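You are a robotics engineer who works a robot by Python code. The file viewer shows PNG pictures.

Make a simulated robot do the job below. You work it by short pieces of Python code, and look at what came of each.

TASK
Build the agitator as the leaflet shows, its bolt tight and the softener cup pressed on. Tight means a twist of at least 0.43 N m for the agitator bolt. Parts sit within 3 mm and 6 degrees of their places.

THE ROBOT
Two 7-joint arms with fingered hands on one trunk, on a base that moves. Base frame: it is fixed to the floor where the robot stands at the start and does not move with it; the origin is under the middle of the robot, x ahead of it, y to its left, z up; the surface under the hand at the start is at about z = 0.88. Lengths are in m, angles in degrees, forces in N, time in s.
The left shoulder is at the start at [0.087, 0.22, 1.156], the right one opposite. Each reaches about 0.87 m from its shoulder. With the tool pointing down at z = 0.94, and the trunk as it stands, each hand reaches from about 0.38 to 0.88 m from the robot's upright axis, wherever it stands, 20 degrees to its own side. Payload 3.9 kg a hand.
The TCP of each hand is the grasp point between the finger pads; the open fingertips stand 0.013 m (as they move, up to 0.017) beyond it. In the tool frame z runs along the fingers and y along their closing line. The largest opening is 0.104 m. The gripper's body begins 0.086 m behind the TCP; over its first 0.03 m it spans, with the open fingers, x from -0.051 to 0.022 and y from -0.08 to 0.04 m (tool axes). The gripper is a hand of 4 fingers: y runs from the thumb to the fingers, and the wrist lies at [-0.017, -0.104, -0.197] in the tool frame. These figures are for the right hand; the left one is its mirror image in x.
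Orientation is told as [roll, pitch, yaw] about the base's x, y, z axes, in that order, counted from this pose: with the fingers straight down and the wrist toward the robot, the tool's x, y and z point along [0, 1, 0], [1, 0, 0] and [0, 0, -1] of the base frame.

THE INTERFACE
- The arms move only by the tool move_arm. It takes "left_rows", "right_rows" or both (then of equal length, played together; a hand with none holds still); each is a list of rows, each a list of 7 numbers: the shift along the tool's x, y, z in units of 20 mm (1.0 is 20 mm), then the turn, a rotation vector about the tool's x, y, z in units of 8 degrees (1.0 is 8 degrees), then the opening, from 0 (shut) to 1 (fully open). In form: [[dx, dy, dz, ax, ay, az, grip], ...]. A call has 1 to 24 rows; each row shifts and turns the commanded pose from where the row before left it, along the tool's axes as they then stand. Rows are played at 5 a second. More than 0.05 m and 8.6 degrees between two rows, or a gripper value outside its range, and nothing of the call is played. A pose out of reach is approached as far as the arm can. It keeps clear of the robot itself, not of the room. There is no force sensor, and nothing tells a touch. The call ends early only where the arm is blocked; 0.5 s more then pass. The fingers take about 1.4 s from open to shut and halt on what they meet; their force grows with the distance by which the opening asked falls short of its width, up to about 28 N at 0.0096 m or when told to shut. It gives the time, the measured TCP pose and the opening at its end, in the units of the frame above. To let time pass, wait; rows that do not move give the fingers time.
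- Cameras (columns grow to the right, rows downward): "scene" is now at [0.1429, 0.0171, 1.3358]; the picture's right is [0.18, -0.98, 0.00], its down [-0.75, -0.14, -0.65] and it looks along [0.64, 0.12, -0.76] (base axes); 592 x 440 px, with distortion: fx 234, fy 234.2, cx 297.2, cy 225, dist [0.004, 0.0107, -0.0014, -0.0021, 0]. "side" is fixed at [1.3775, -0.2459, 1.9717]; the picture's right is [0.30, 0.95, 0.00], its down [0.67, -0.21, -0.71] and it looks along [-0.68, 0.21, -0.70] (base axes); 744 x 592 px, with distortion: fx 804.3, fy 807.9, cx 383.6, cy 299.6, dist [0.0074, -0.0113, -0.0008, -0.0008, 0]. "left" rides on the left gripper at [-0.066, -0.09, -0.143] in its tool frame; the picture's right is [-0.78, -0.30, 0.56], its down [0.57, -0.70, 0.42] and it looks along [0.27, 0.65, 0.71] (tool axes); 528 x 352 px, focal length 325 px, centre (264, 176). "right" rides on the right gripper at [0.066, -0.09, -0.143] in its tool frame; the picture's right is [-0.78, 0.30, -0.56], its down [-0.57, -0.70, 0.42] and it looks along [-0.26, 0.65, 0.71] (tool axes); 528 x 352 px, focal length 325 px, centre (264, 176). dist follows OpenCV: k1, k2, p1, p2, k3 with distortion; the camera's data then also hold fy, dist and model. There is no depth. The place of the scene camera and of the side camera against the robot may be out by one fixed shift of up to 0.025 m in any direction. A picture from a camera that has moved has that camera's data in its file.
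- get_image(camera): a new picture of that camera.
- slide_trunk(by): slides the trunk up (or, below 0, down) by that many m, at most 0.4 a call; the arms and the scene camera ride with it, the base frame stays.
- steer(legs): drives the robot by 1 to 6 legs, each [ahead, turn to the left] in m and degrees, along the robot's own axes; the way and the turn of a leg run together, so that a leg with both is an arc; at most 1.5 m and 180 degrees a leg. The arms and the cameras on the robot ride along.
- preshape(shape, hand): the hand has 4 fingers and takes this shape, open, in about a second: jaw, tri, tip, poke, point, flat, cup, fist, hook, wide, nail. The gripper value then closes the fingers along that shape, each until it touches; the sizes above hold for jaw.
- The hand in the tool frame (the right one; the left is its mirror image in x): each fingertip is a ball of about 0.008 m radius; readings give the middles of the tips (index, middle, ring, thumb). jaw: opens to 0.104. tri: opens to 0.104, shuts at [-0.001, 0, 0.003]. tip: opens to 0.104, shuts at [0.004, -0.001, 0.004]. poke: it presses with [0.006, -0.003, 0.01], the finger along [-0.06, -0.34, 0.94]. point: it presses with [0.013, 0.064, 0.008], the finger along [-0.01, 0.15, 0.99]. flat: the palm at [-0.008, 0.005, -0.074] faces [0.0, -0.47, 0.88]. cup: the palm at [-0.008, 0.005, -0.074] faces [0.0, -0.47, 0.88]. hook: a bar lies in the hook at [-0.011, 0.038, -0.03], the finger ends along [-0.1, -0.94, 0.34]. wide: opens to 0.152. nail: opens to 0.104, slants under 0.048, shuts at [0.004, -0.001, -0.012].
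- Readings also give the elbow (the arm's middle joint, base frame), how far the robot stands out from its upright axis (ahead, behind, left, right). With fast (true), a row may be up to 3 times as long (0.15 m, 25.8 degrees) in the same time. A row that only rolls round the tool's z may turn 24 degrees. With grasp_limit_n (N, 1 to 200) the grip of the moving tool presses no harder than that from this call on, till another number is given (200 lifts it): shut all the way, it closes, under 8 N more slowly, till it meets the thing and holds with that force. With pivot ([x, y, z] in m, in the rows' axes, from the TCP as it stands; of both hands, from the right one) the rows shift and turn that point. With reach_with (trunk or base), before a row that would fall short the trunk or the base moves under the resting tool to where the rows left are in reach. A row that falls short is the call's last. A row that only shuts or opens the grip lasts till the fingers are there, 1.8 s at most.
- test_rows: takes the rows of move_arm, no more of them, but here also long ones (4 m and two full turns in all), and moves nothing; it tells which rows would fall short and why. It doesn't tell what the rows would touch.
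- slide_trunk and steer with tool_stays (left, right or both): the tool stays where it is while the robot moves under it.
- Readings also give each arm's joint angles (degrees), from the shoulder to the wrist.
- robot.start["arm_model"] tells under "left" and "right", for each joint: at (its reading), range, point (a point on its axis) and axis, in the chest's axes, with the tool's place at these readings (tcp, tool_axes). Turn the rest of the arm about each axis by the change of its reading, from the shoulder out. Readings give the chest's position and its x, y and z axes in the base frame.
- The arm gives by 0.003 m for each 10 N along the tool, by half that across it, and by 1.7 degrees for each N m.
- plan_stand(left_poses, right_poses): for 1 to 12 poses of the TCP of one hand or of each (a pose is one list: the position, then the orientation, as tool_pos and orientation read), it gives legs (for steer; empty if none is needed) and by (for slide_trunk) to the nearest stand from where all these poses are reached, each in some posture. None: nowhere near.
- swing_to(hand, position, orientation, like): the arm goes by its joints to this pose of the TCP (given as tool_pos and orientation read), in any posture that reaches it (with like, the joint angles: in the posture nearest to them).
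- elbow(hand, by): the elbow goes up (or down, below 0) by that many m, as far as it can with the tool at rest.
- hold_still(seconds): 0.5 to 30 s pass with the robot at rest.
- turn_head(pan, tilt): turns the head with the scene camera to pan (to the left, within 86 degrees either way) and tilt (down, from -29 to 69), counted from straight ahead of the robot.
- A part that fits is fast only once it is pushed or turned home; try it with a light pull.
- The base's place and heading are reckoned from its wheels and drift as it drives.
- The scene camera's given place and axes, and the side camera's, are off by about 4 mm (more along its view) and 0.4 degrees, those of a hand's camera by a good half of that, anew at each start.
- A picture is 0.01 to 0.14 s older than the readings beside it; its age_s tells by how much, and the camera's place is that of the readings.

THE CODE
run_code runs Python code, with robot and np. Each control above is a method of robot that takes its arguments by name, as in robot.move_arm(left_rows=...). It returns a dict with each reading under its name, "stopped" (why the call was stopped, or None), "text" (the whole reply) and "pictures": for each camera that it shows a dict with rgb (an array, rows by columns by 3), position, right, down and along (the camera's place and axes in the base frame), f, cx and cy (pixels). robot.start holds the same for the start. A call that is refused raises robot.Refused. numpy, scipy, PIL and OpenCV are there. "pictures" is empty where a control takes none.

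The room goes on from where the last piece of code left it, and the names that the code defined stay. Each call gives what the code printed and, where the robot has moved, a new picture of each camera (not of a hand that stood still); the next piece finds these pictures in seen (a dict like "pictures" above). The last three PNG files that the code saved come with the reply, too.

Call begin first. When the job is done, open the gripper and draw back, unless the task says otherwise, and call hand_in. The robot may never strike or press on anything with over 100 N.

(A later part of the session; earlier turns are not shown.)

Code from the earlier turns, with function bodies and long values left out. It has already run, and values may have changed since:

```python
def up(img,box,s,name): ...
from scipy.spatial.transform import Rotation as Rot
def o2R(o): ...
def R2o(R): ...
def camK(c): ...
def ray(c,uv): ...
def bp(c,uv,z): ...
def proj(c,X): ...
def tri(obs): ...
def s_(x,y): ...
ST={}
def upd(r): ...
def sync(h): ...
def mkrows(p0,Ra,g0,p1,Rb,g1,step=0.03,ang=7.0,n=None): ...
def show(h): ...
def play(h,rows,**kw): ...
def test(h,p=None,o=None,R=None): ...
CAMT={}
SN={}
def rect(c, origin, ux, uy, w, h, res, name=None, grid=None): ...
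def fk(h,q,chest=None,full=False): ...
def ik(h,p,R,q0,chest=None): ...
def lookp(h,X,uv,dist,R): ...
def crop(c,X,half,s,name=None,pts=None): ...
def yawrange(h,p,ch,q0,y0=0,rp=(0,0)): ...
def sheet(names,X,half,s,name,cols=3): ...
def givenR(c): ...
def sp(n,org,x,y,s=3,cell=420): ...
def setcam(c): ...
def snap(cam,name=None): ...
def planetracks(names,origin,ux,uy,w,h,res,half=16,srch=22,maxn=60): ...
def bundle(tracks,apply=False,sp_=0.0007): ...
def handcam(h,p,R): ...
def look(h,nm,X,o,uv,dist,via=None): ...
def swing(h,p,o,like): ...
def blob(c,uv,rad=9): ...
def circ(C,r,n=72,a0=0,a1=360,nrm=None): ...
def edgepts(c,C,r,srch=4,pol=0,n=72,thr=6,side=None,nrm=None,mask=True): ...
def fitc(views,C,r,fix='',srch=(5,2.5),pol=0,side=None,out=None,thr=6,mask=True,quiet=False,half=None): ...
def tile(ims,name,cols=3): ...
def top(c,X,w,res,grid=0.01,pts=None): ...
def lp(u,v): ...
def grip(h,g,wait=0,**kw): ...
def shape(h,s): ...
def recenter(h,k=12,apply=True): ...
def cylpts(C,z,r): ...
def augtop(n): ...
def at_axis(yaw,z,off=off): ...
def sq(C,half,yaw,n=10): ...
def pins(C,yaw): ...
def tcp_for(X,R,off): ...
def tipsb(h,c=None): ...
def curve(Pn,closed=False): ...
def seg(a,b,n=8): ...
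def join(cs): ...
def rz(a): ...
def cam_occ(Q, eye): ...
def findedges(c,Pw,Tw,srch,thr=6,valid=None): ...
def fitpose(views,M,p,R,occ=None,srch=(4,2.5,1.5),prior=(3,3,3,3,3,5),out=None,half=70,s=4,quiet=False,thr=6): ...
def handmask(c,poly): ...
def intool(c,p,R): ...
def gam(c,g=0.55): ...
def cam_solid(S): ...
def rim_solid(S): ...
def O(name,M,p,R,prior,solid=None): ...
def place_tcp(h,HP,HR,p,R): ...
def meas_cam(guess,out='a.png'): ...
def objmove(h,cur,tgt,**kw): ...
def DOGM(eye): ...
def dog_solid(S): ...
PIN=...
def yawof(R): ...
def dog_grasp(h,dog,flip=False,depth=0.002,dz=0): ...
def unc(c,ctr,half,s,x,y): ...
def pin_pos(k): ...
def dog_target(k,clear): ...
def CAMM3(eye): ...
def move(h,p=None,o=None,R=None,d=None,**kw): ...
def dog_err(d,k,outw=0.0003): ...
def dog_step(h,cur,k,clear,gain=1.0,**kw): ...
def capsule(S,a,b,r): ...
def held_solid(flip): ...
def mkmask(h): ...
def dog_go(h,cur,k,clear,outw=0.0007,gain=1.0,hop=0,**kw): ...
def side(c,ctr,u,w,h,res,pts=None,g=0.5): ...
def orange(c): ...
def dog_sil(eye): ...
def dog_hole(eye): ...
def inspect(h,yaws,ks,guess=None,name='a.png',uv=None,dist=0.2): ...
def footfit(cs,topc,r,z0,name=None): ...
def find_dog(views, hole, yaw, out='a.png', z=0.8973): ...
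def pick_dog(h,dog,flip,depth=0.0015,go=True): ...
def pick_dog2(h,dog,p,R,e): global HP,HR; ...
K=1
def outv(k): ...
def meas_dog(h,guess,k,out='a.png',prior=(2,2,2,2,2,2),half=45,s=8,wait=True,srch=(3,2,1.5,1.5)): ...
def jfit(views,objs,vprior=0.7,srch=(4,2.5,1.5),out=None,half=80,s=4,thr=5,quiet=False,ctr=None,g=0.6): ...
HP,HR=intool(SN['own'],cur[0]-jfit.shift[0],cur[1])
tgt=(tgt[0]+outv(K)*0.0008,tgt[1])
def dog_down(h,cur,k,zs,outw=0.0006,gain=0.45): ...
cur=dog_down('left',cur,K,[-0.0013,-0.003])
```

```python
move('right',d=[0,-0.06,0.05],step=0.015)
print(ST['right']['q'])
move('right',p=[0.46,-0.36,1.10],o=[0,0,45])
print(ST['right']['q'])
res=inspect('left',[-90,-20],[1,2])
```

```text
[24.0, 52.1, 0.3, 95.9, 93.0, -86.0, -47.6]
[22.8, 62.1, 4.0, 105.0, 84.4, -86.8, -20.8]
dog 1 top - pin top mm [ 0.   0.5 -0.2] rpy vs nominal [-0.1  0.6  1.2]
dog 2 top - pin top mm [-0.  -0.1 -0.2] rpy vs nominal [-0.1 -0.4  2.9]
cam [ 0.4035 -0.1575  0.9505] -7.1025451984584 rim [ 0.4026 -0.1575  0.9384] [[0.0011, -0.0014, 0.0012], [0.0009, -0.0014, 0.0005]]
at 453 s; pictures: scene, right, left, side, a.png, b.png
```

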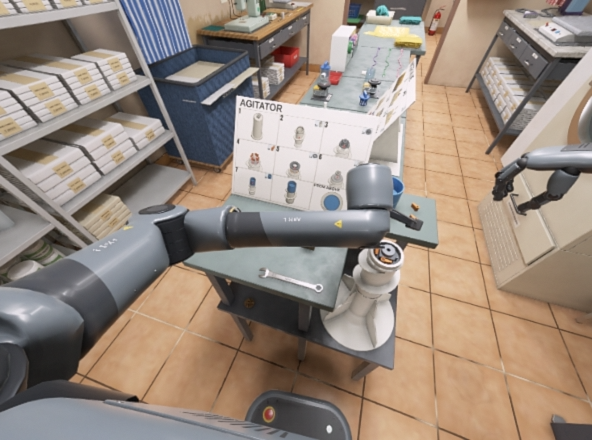

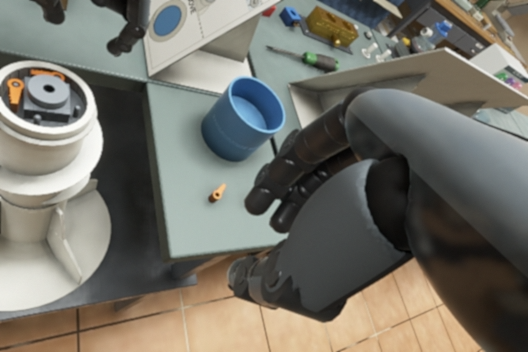

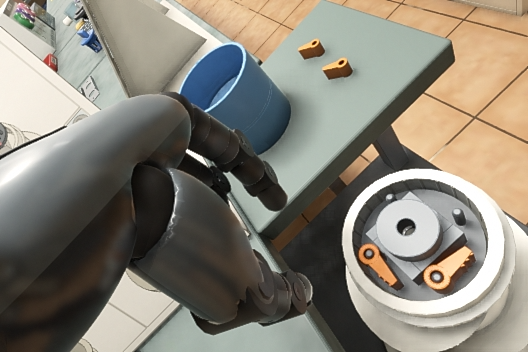

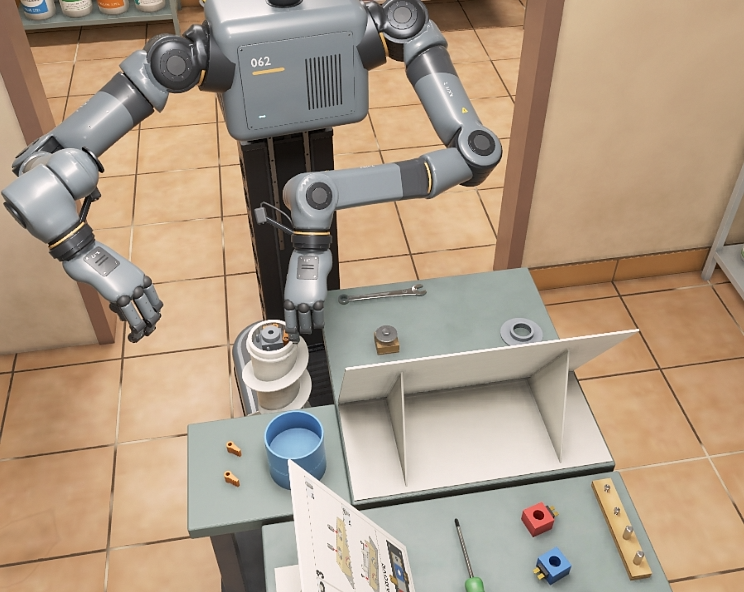

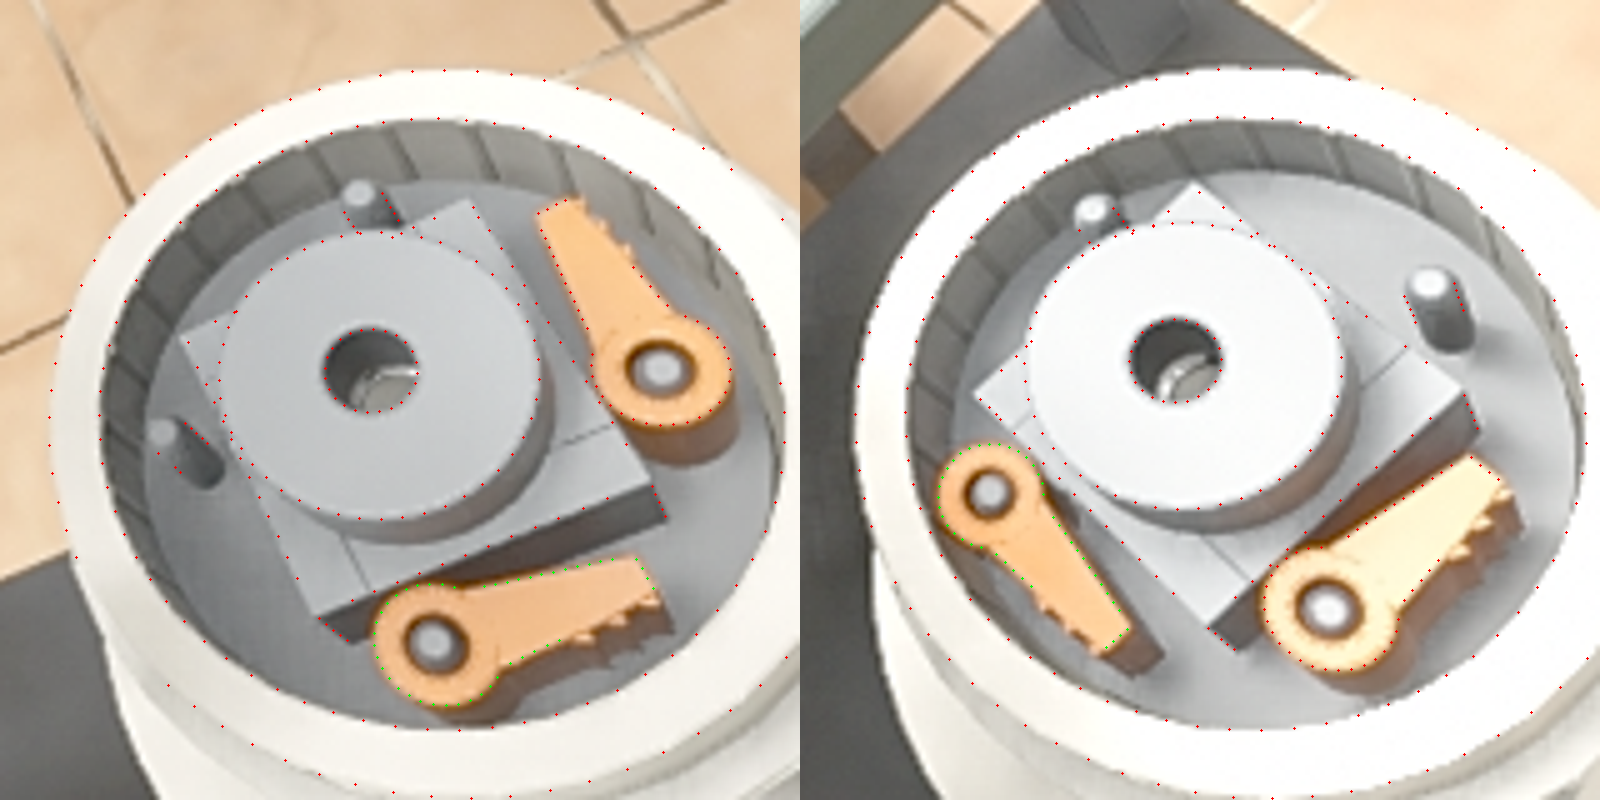

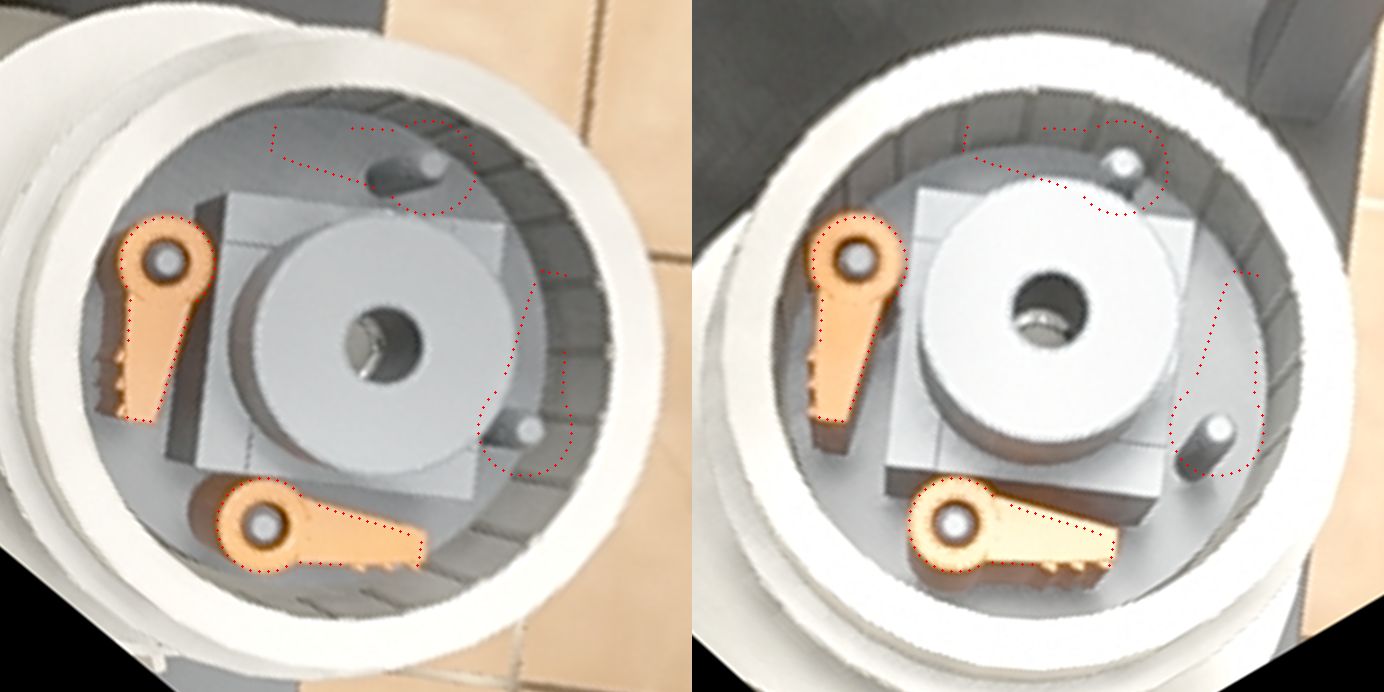

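```python
RIM=res[-1][0]
print(PIN)
move('left',p=[0.42,0.08,1.10],o=[0,0,-40])
shape('right','tip')
grip('right',0.335)
D34=np.array([0.60,-0.26,0.897])
print(look('right','d3a',D34,[0,0,15],(130,220),0.2), ST['right']['q'])
print(look('right','d3b',D34,[0,0,65],(130,220),0.2) if False else '')
```

```text
{'left': {'c': array([-0.0043, -0.0003,  0.0016]), 'a': -11.3}, 'right': {'c': array([ 0.0043, -0.0003,  0.0016]), 'a': 11.3}}
d3a tcp [ 0.6254 -0.316   0.9392] cam [ 0.5217 -0.2768  1.0803] every row is in reach
right fingertips a
True [40.5, 40.1, -23.8, 70.9, 49.3, -61.4, 1.4]
at 461 s; pictures: scene, right, left, side
```

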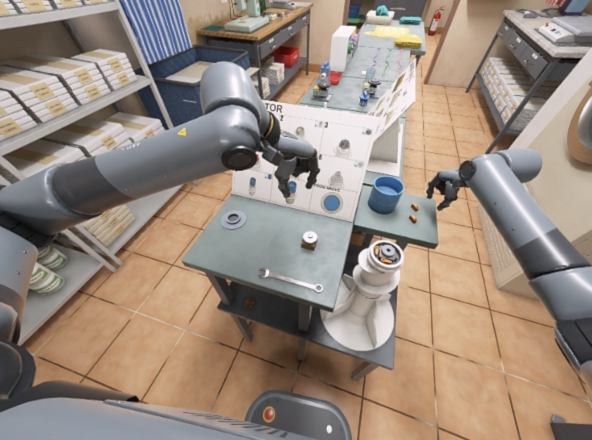

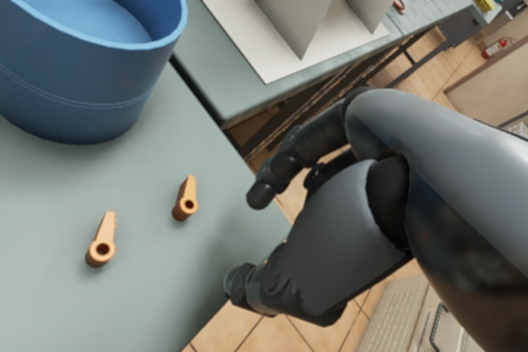

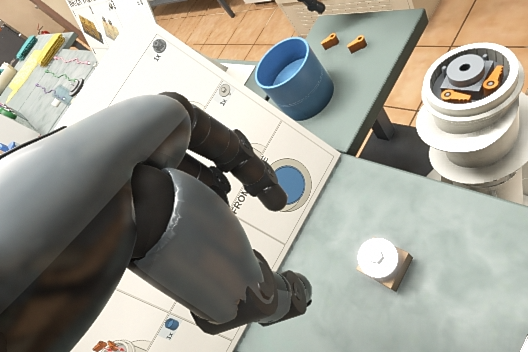

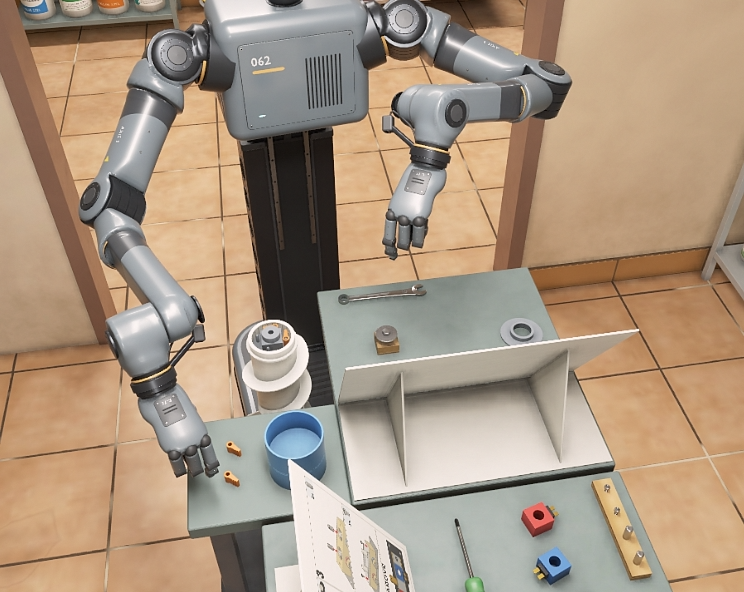

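```python
print(bp(SN['d3a'],(103,249),0.8973),bp(SN['d3a'],(189,204),0.8973))
print(look('right','d3b',D34,[0,0,55],(130,220),0.21), ST['right']['q'])
h3=bp(SN['d3a'],(103,249),0.8973);h4=bp(SN['d3a'],(189,204),0.8973)
r3=find_dog(['d3a','d3b'],h3,35,out='a.png');r4=find_dog(['d3a','d3b'],h4,35,out='b.png')
```

```text
[ 0.5788 -0.2641  0.8973] [ 0.634  -0.2766  0.8973]
d3b tcp [ 0.653  -0.2897  0.9483] cam [ 0.5484 -0.3263  1.0894] right hand would fall short: row 12 (row
False [40.5, 40.1, -23.8, 70.9, 49.3, -61.4, 1.4]
Traceback (most recent call last):
  File "code95", line 4, in <module>
    r3=find_dog(['d3a','d3b'],h3,35,out='a.png');r4=find_dog(['d3a','d3b'],h4,35,out='b.png')
  File "code83", line 5, in find_dog
    c=SN[views[0]];x=fitc([gam(SN[v],0.7) for v in views],[hole[0],hole[1],z],0.0031,fix='zr',pol=1,srch=(6,3),mask=False,quiet=True)
                               ~~^^^
KeyError: 'd3b'
at 461 s; pictures: scene, side
```

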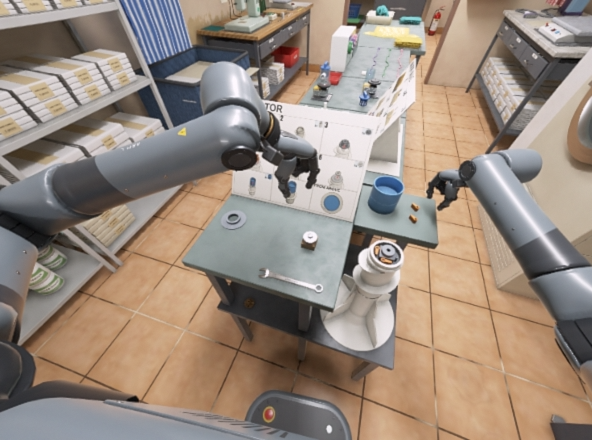

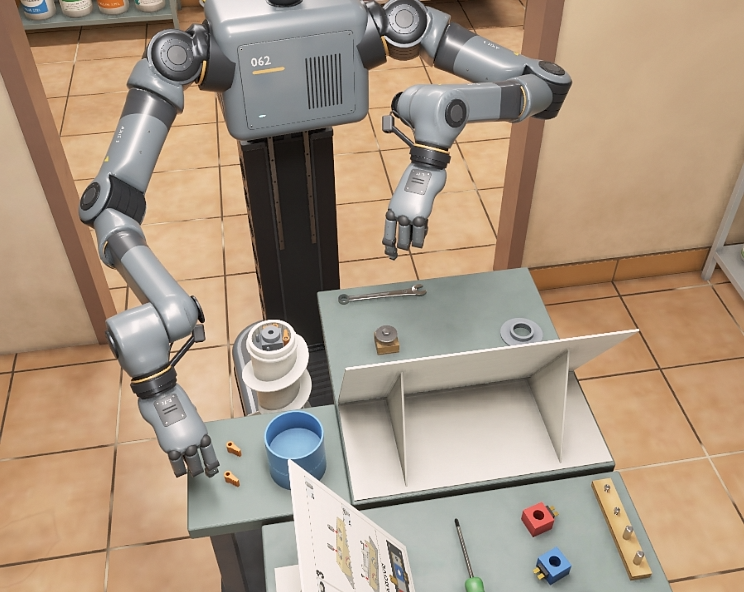

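```python
print(look('right','d3b',D34,[0,0,-25],(130,220),0.2), ST['right']['q'])
r3=find_dog(['d3a','d3b'],h3,35,out='a.png');r4=find_dog(['d3a','d3b'],h4,35,out='b.png')
for r in (r3,r4):
    p,R=dog_grasp('right',r[1],False,0.0015);print(p,R2o(R),test('right',p,R=R)[:200])
```

```text
d3b tcp [ 0.5835 -0.3192  0.9392] cam [ 0.5292 -0.2226  1.0803] every row is in reach
right fingertips a
True [31.5, 35.7, -23.2, 85.7, 16.2, -77.4, 51.3]
dog [ 0.5782 -0.2642  0.8973] rpy [-0.   0.  37.4] n [79, 20, 66, 20]
top [ 0.5782 -0.264   0.8974] rpy [-0.  -0.  38.5] n [45, 45]
view shifts [[-0.5, -0.3, -0.0], [0.5, 0.4, -0.0]]
dog [ 0.6332 -0.2768  0.8974] rpy [ 0.   0.  37.9] n [68, 20, 66, 20]
top [ 0.6331 -0.2768  0.8973] rpy [-0.  -0.  39.1] n [45, 45]
view shifts [[-0.6, -0.4, -0.3], [0.6, 0.4, 0.2]]
[ 0.5861 -0.2632  0.8975] [ 0.     -2.     27.2177] every row is in reach
right fingertips at the last pose, as now bent (base frame): [[0.603, -0.245, 0.894], [0.587, -0.276, 0.943], [0.592, -0.295, 0.951], [0.563, -0.276, 0.893]]
[ 0.6409 -0.2759  0.8974] [ 0.     -2.     27.7517] every row is in reach
right fingertips at the last pose, as now bent (base frame): [[0.658, -0.257, 0.894], [0.642, -0.288, 0.943], [0.647, -0.307, 0.951], [0.618, -0.288, 0.893]]
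at 463 s; pictures: scene, right, side, a.png, b.png
```

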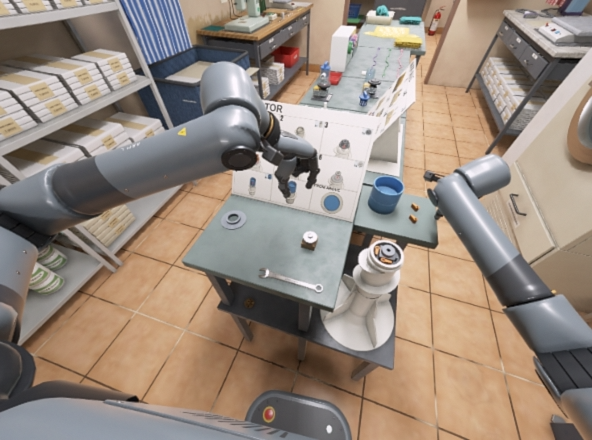

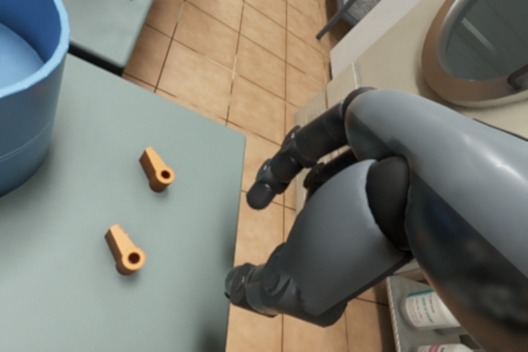

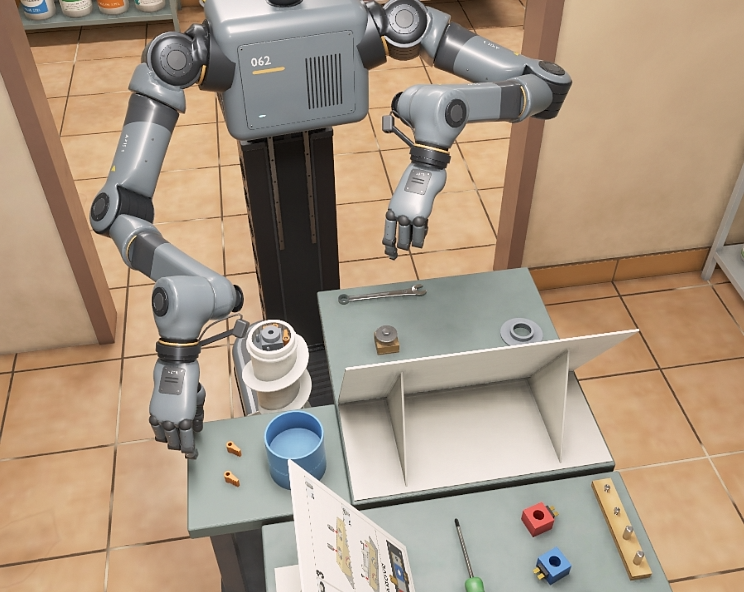

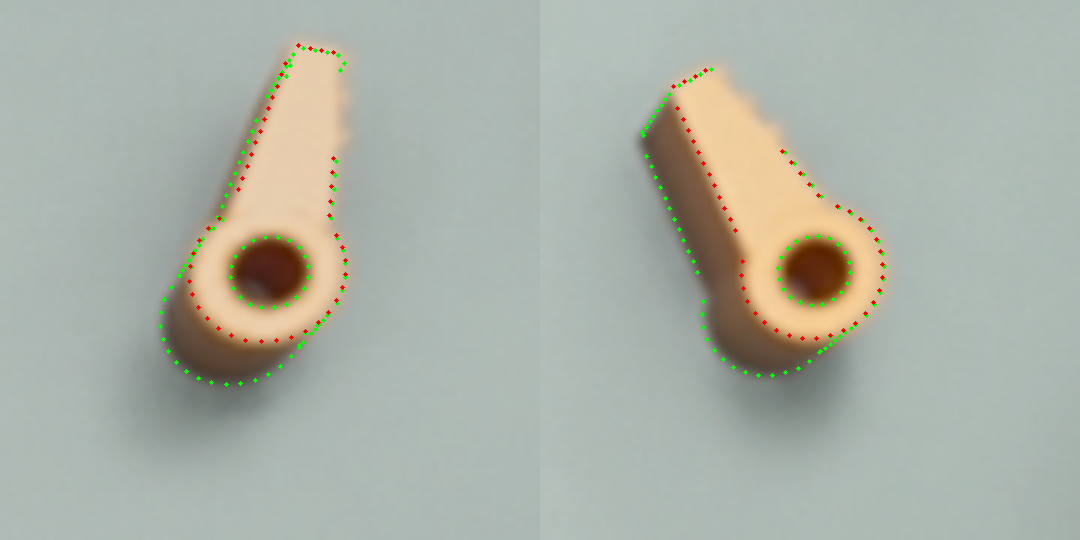

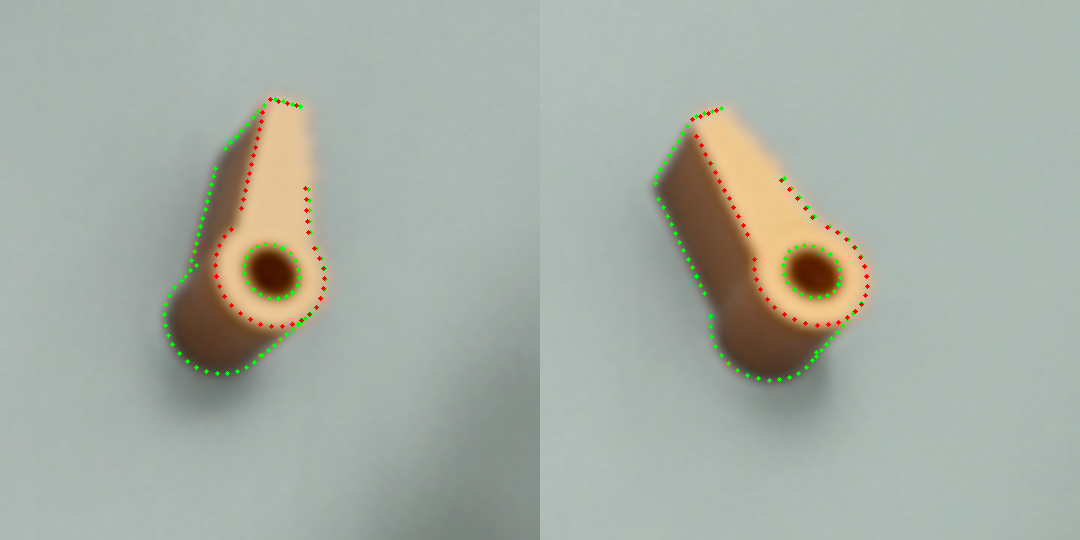

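```python
dog3=r3[1];dog4=r4[1]
snap('left','cupL')
x=fitc(['ins1','d3a','d3b','cupL'],[0.635,-0.17,0.966],0.045,fix='',pol=0,srch=(10,5,3),out='a.png') if False else None
tile([top(SN[n],[0.635,-0.17,0.966],0.14,0.0003) for n in ('ins1','d3a','d3b','cupL')],'a.png')
```

```text
at 463 s; pictures: a.png
```

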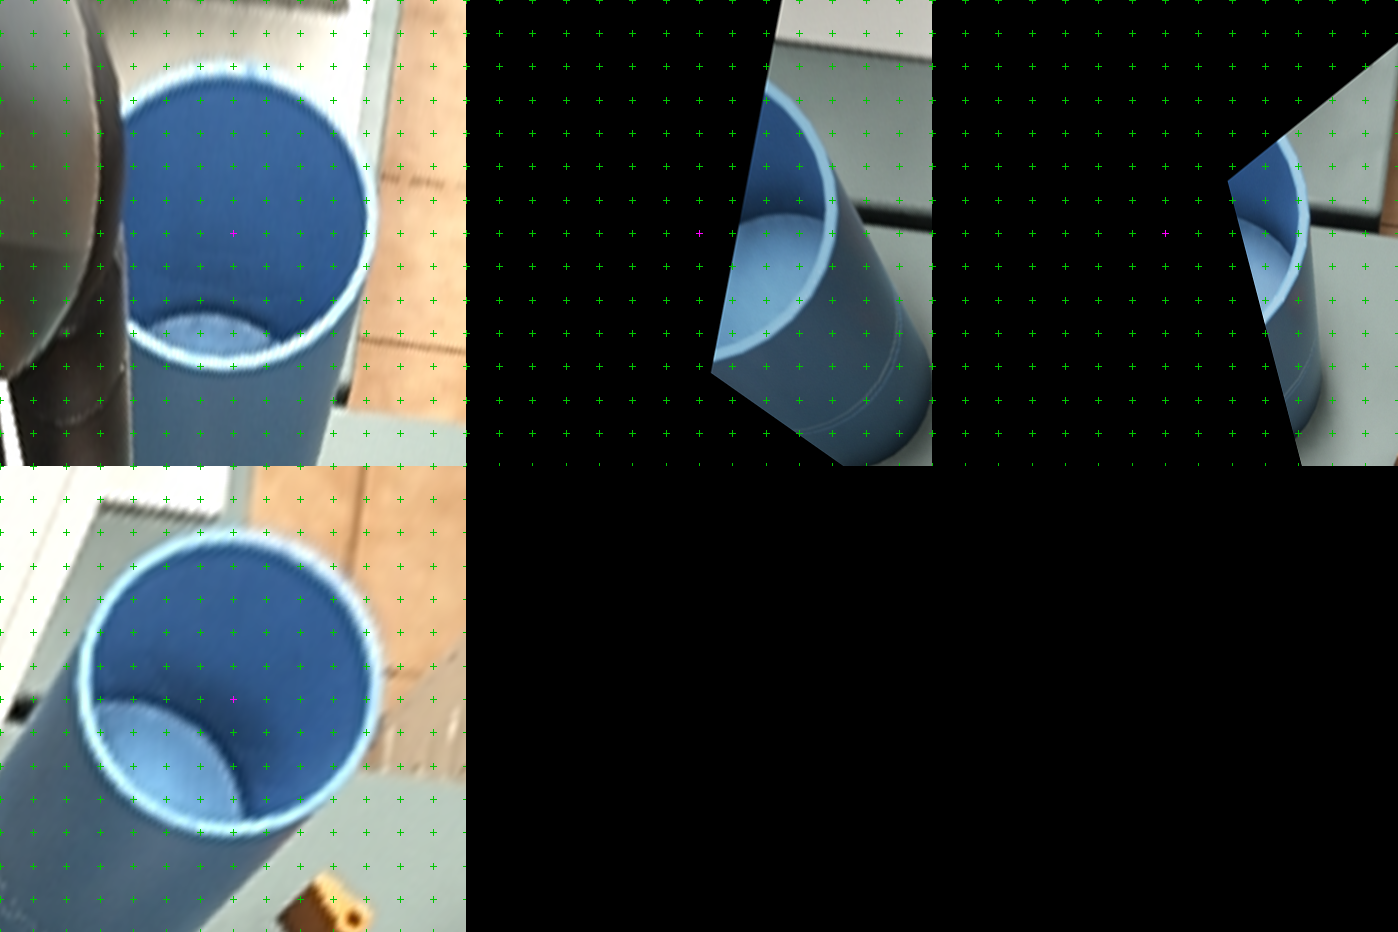

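```python
pk=pick_dog('right',dog3,False)
```

```text
grasp [ 0.5861 -0.2632  0.8975] [ 0.     -2.     27.2177]
dog [ 0.5782 -0.264   0.8973] rpy [ 0.   0.  38.6] n [48, 20]
view shifts [[0.4, 0.1, 0.7]]
hand error mm [ 1.464  -0.5449  0.5518] [[ 0.0088  0.0235  0.0043]
 [ 0.     -0.0258  0.0026]]
at 467 s; pictures: scene, right, side, a.png
```

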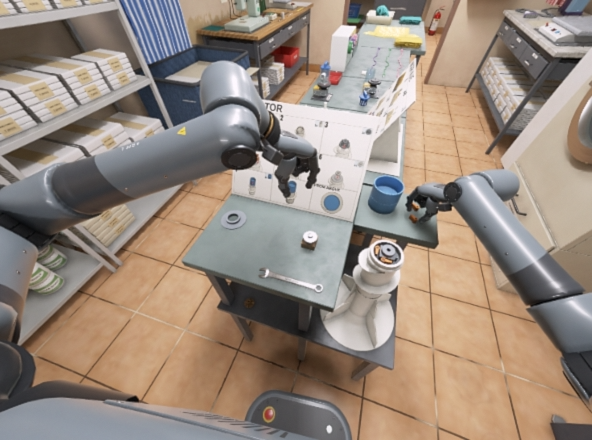

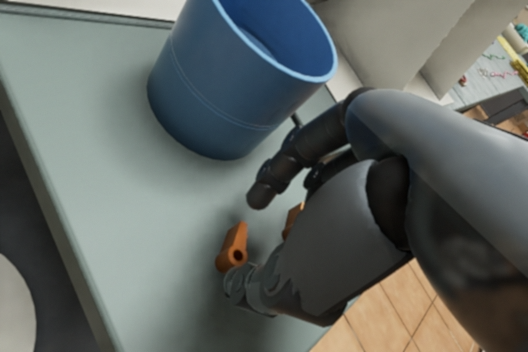

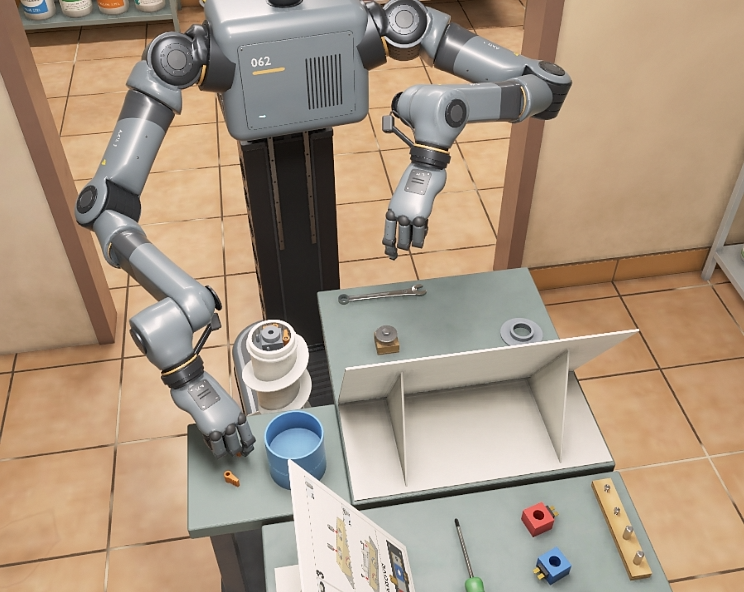

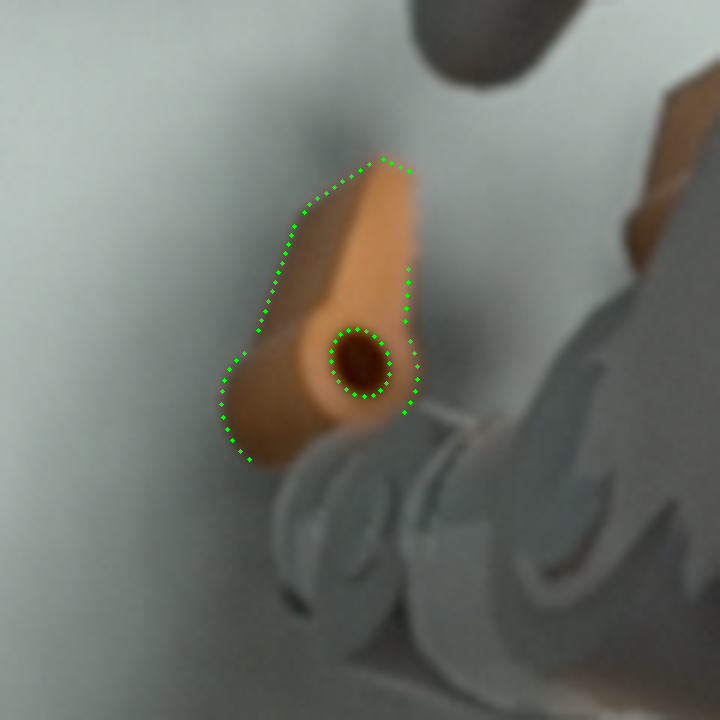

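```python
pick_dog2('right',dog3,*pk)
print(Rot.from_matrix(rz(yawof(dog3[1])).T@SN['pk3']['mR']@HR).as_euler('xyz',degrees=True))
```

```text
0.0236
0.0236
dog [ 0.5787 -0.2653  0.9211] rpy [ 0.3  2.4 42. ] n [36, 20]
view shifts [[-0.0, 0.0, 0.0]]
HP [ 0.0012 -0.0068 -0.0013]
[0.2871 2.4024 3.5095]
at 474 s; pictures: scene, right, side, a.png, b.png
```

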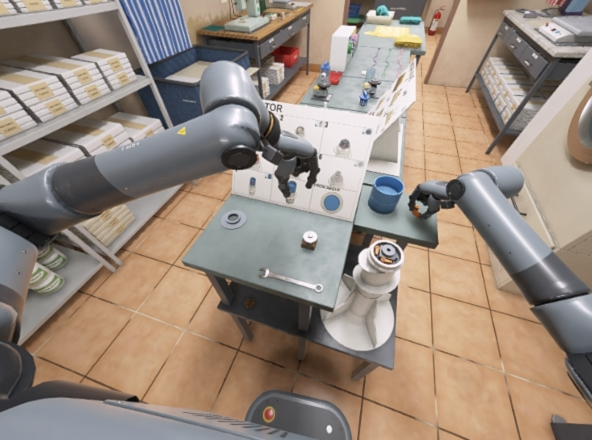

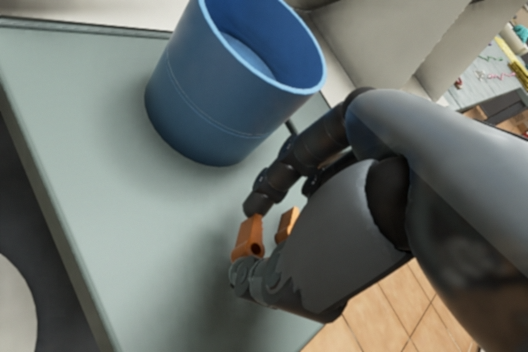

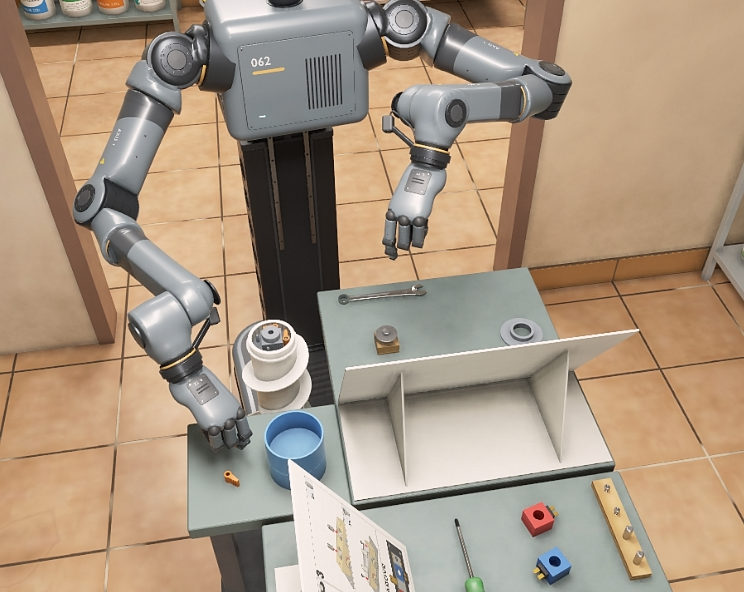

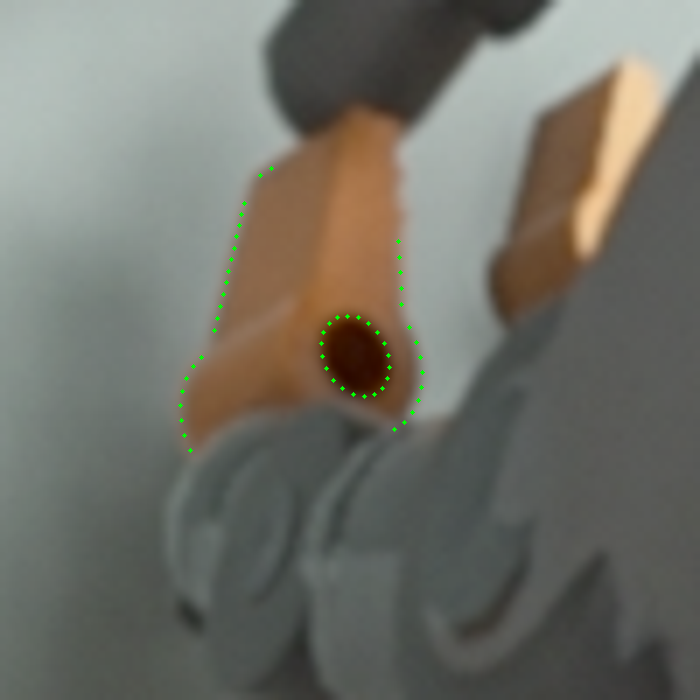

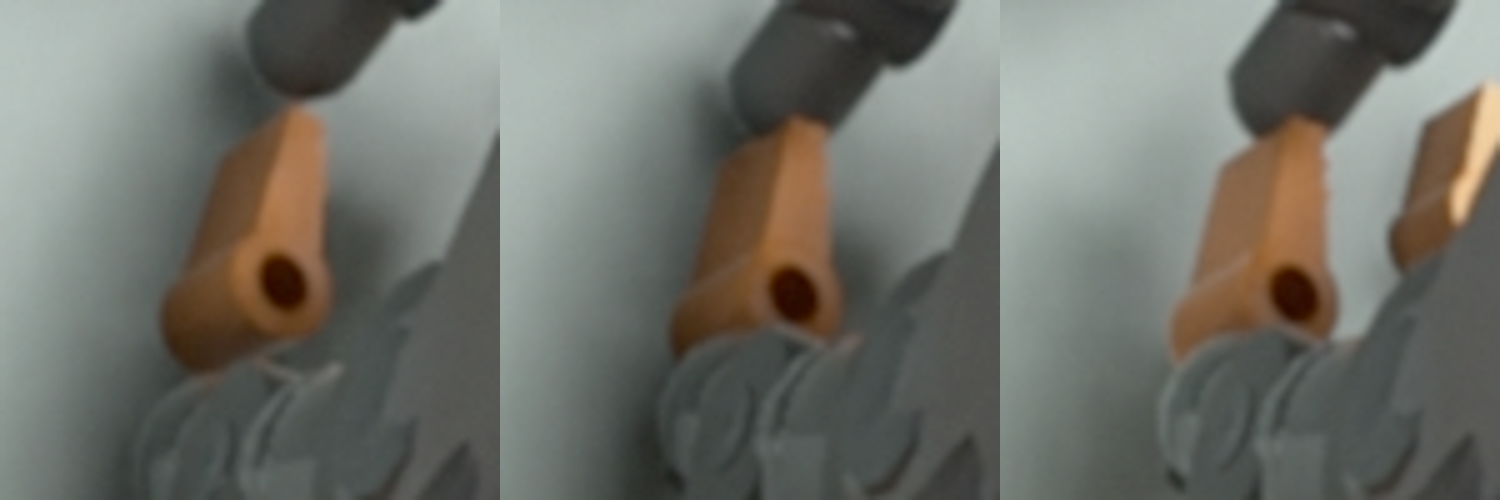

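```python
K=0
move('right',d=[-0.01,-0.01,0.09],step=0.02)
tp,tR=place_tcp('right',HP,HR,*dog_target(K,0.03));print(tp,R2o(tR))
print(test('right',tp+[0,0,0.03],R=tR))
for yaw in (-50,-70,-90,-110):
  for uv in ((378,100),(440,130)):
    R=o2R([0,-10,yaw]);p=lookp('left',pin_pos(K)+[0,0,0.008],uv,0.25,R);cp=p+R@CAMT['left']['p'];v=cp-pin_pos(K)
    print(yaw,uv,p,'az',np.degrees(np.arctan2(v[1],v[0])).round(),'el',np.degrees(np.arcsin(v[2]/np.linalg.norm(v))).round(),test('left',p,R=R)[:40].replace('\n',' '))
```

```text
[ 0.4308 -0.1626  0.9838] [ 0.1078 -4.569  64.9254]
every row is in reach
right fingertips at the last pose, as now bent (base frame): [[0.431, -0.143, 1.012], [0.438, -0.174, 1.067], [0.453, -0.186, 1.074], [0.422, -0.182, 1.01]]
-50 (378, 100) [ 0.4465 -0.0439  0.9755] az 121.0 el 40.0 every row is in reach left fingertips at
-50 (440, 130) [ 0.4808 -0.0552  1.0032] az 113.0 el 48.0 every row is in reach left fingertips at
-70 (378, 100) [ 0.4879 -0.0581  0.9755] az 101.0 el 40.0 every row is in reach left fingertips at
-70 (440, 130) [ 0.5162 -0.0805  1.0032] az 93.0 el 48.0 every row is in reach left fingertips at
-90 (378, 100) [ 0.5219 -0.0857  0.9755] az 81.0 el 40.0 every row is in reach left fingertips at
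-90 (440, 130) [ 0.5409 -0.1164  1.0032] az 73.0 el 48.0 every row is in reach left fingertips at
-110 (378, 100) [ 0.5444 -0.1232  0.9755] az 61.0 el 40.0 left hand would fall short: row 12 (row 
-110 (440, 130) [ 0.5518 -0.1585  1.0032] az 53.0 el 48.0 left hand would fall short: row 11, 12 (
at 476 s; pictures: scene, right, side
```

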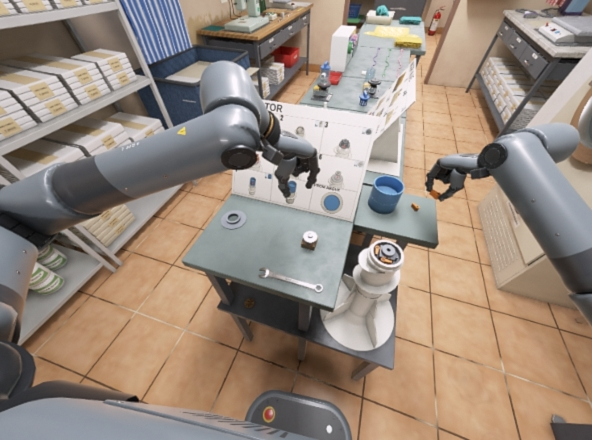

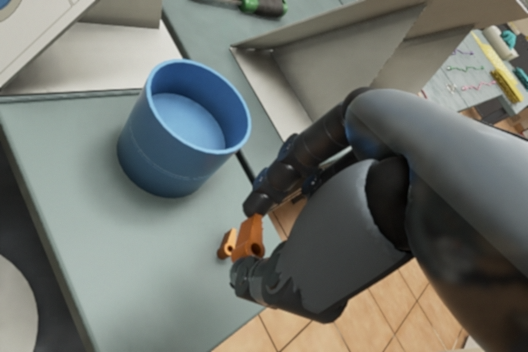

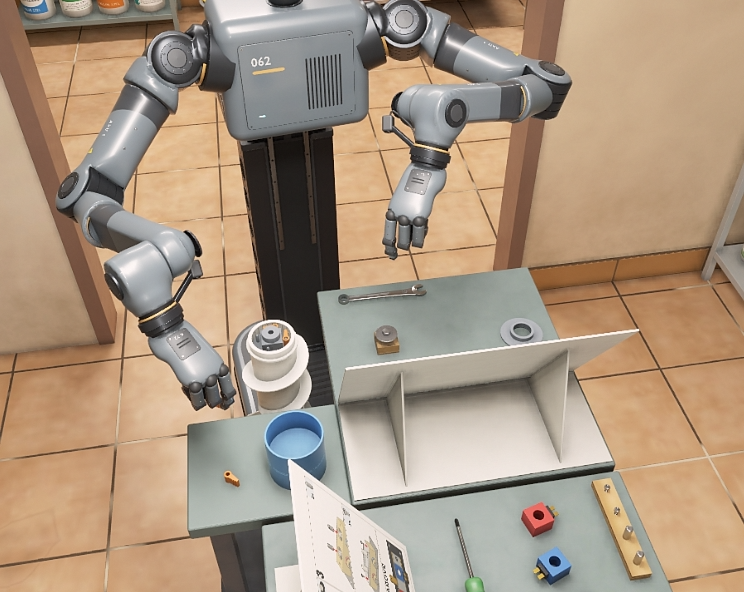

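```python
move('right',tp+[0,0,0.03],R=tR,step=0.02,ang=5)
move('right',tp,R=tR,step=0.01)
print(ST['right']['q'])
R=o2R([0,-10,-50]);p=lookp('left',pin_pos(K)+[0,0,0.008],(440,130),0.25,R)
move('left',p+[0,0.03,0.04],R=R);move('left',p,R=R,step=0.015)
cur=meas_dog('right',dog_target(K,0.03),K,half=70,s=6,srch=(5,3,2,1.5))
```

```text
[20.9, 50.2, -18.5, 117.5, 75.5, -72.3, -23.0]
foot-pin (out,along,up) mm [-1.6  0.5 30.4] rpy [ 0.2 -2.7  0.8] shift [[-1.1, -0.4, -0.1], [0.6, -1.0, 0.3]] gap 0.0219 hole px [254.7 248.7]
at 483 s; pictures: scene, right, left, side, a.png
```

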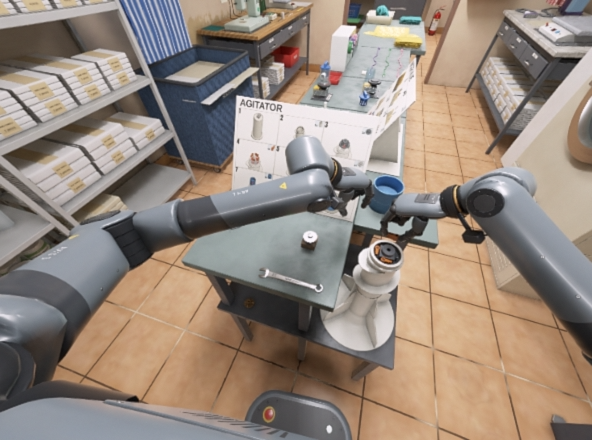

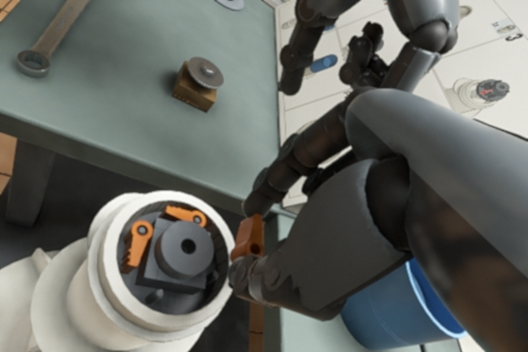

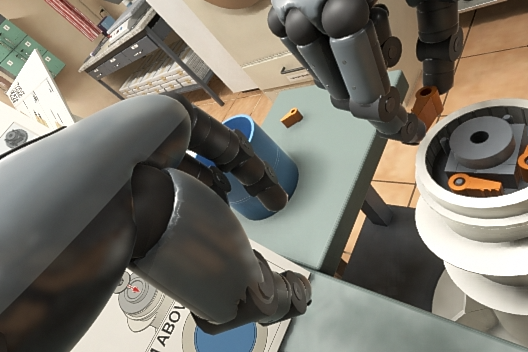

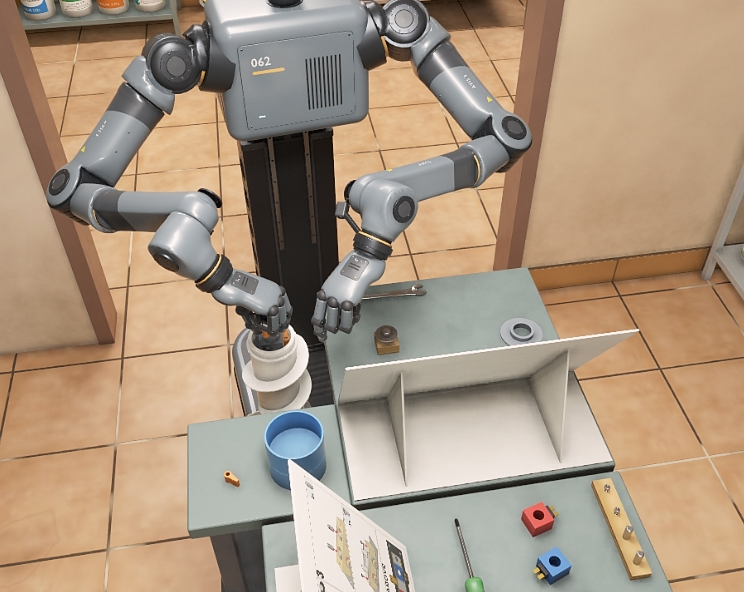

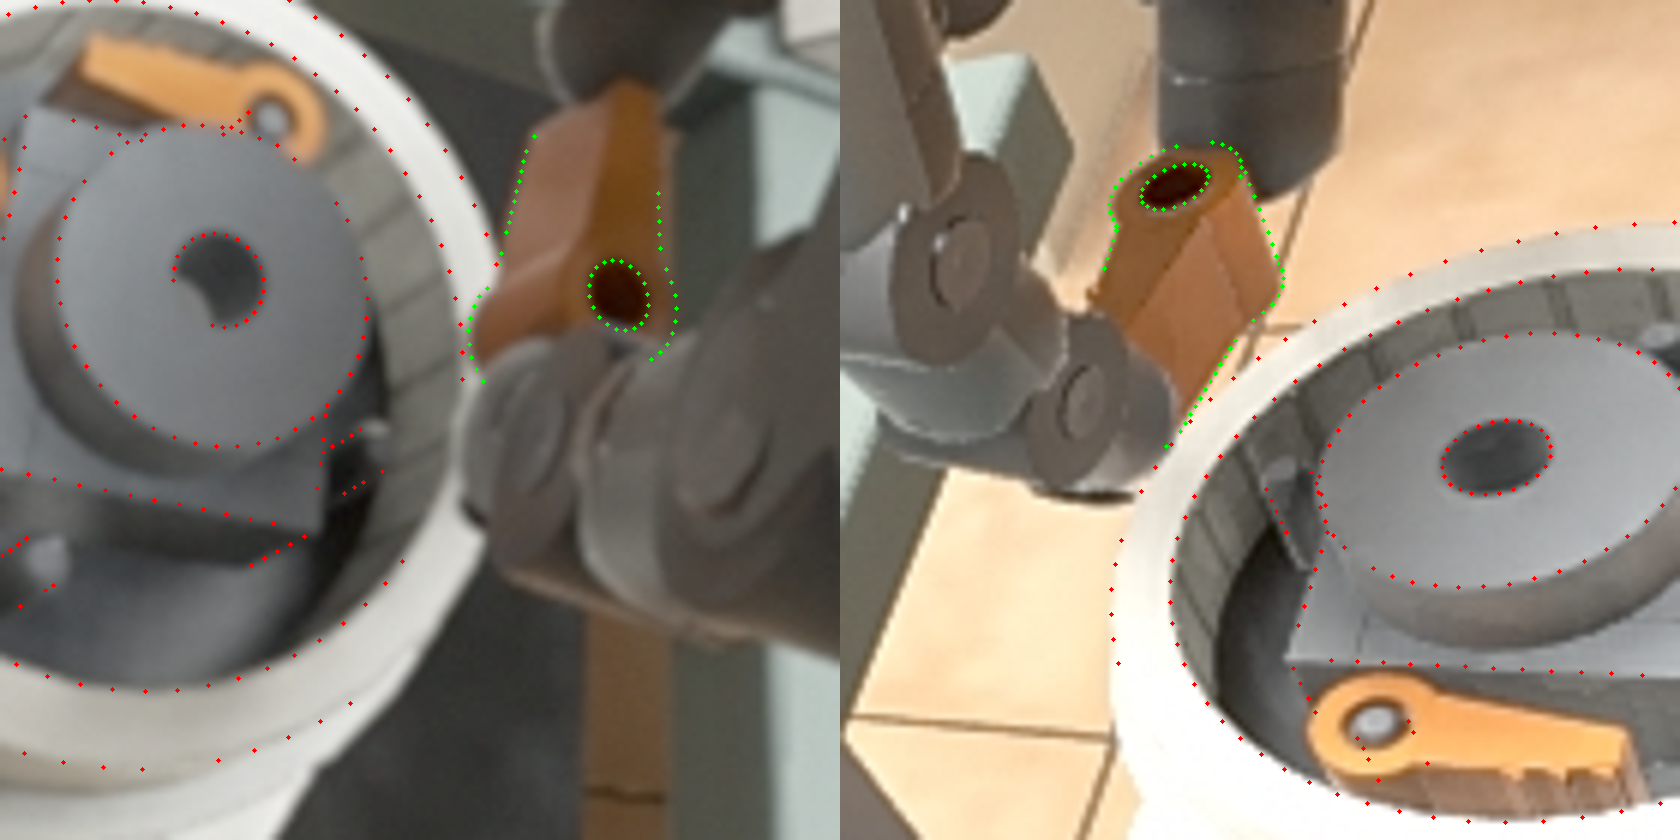

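```python
HP,HR=intool(SN['own'],cur[0]-jfit.shift[0],cur[1]);print(HP)
tg=dog_target(K,0.02);tg=(tg[0]+0.001*outv(K),tg[1])
objmove('right',cur,tg,n=5)
cur=meas_dog('right',tg,K,half=60,s=7)
cur=dog_go('right',cur,K,0.009,outw=0.001)
```

```text
[ 0.0018 -0.0077 -0.002 ]
foot-pin (out,along,up) mm [ 2.9 -2.  21. ] rpy [-0.4 -2.1  2.1] shift [[-0.3, -1.7, 0.7], [0.5, -1.0, 0.2]] gap 0.0221 hole px [255.9 249.2]
foot-pin (out,along,up) mm [0.8 0.9 8. ] rpy [ 0.5 -0.4  0.2] shift [[0.3, -1.1, 0.3], [0.5, -0.9, 0.3]] gap 0.0227 hole px [255.  249.4]
at 488 s; pictures: scene, right, side, a.png
```

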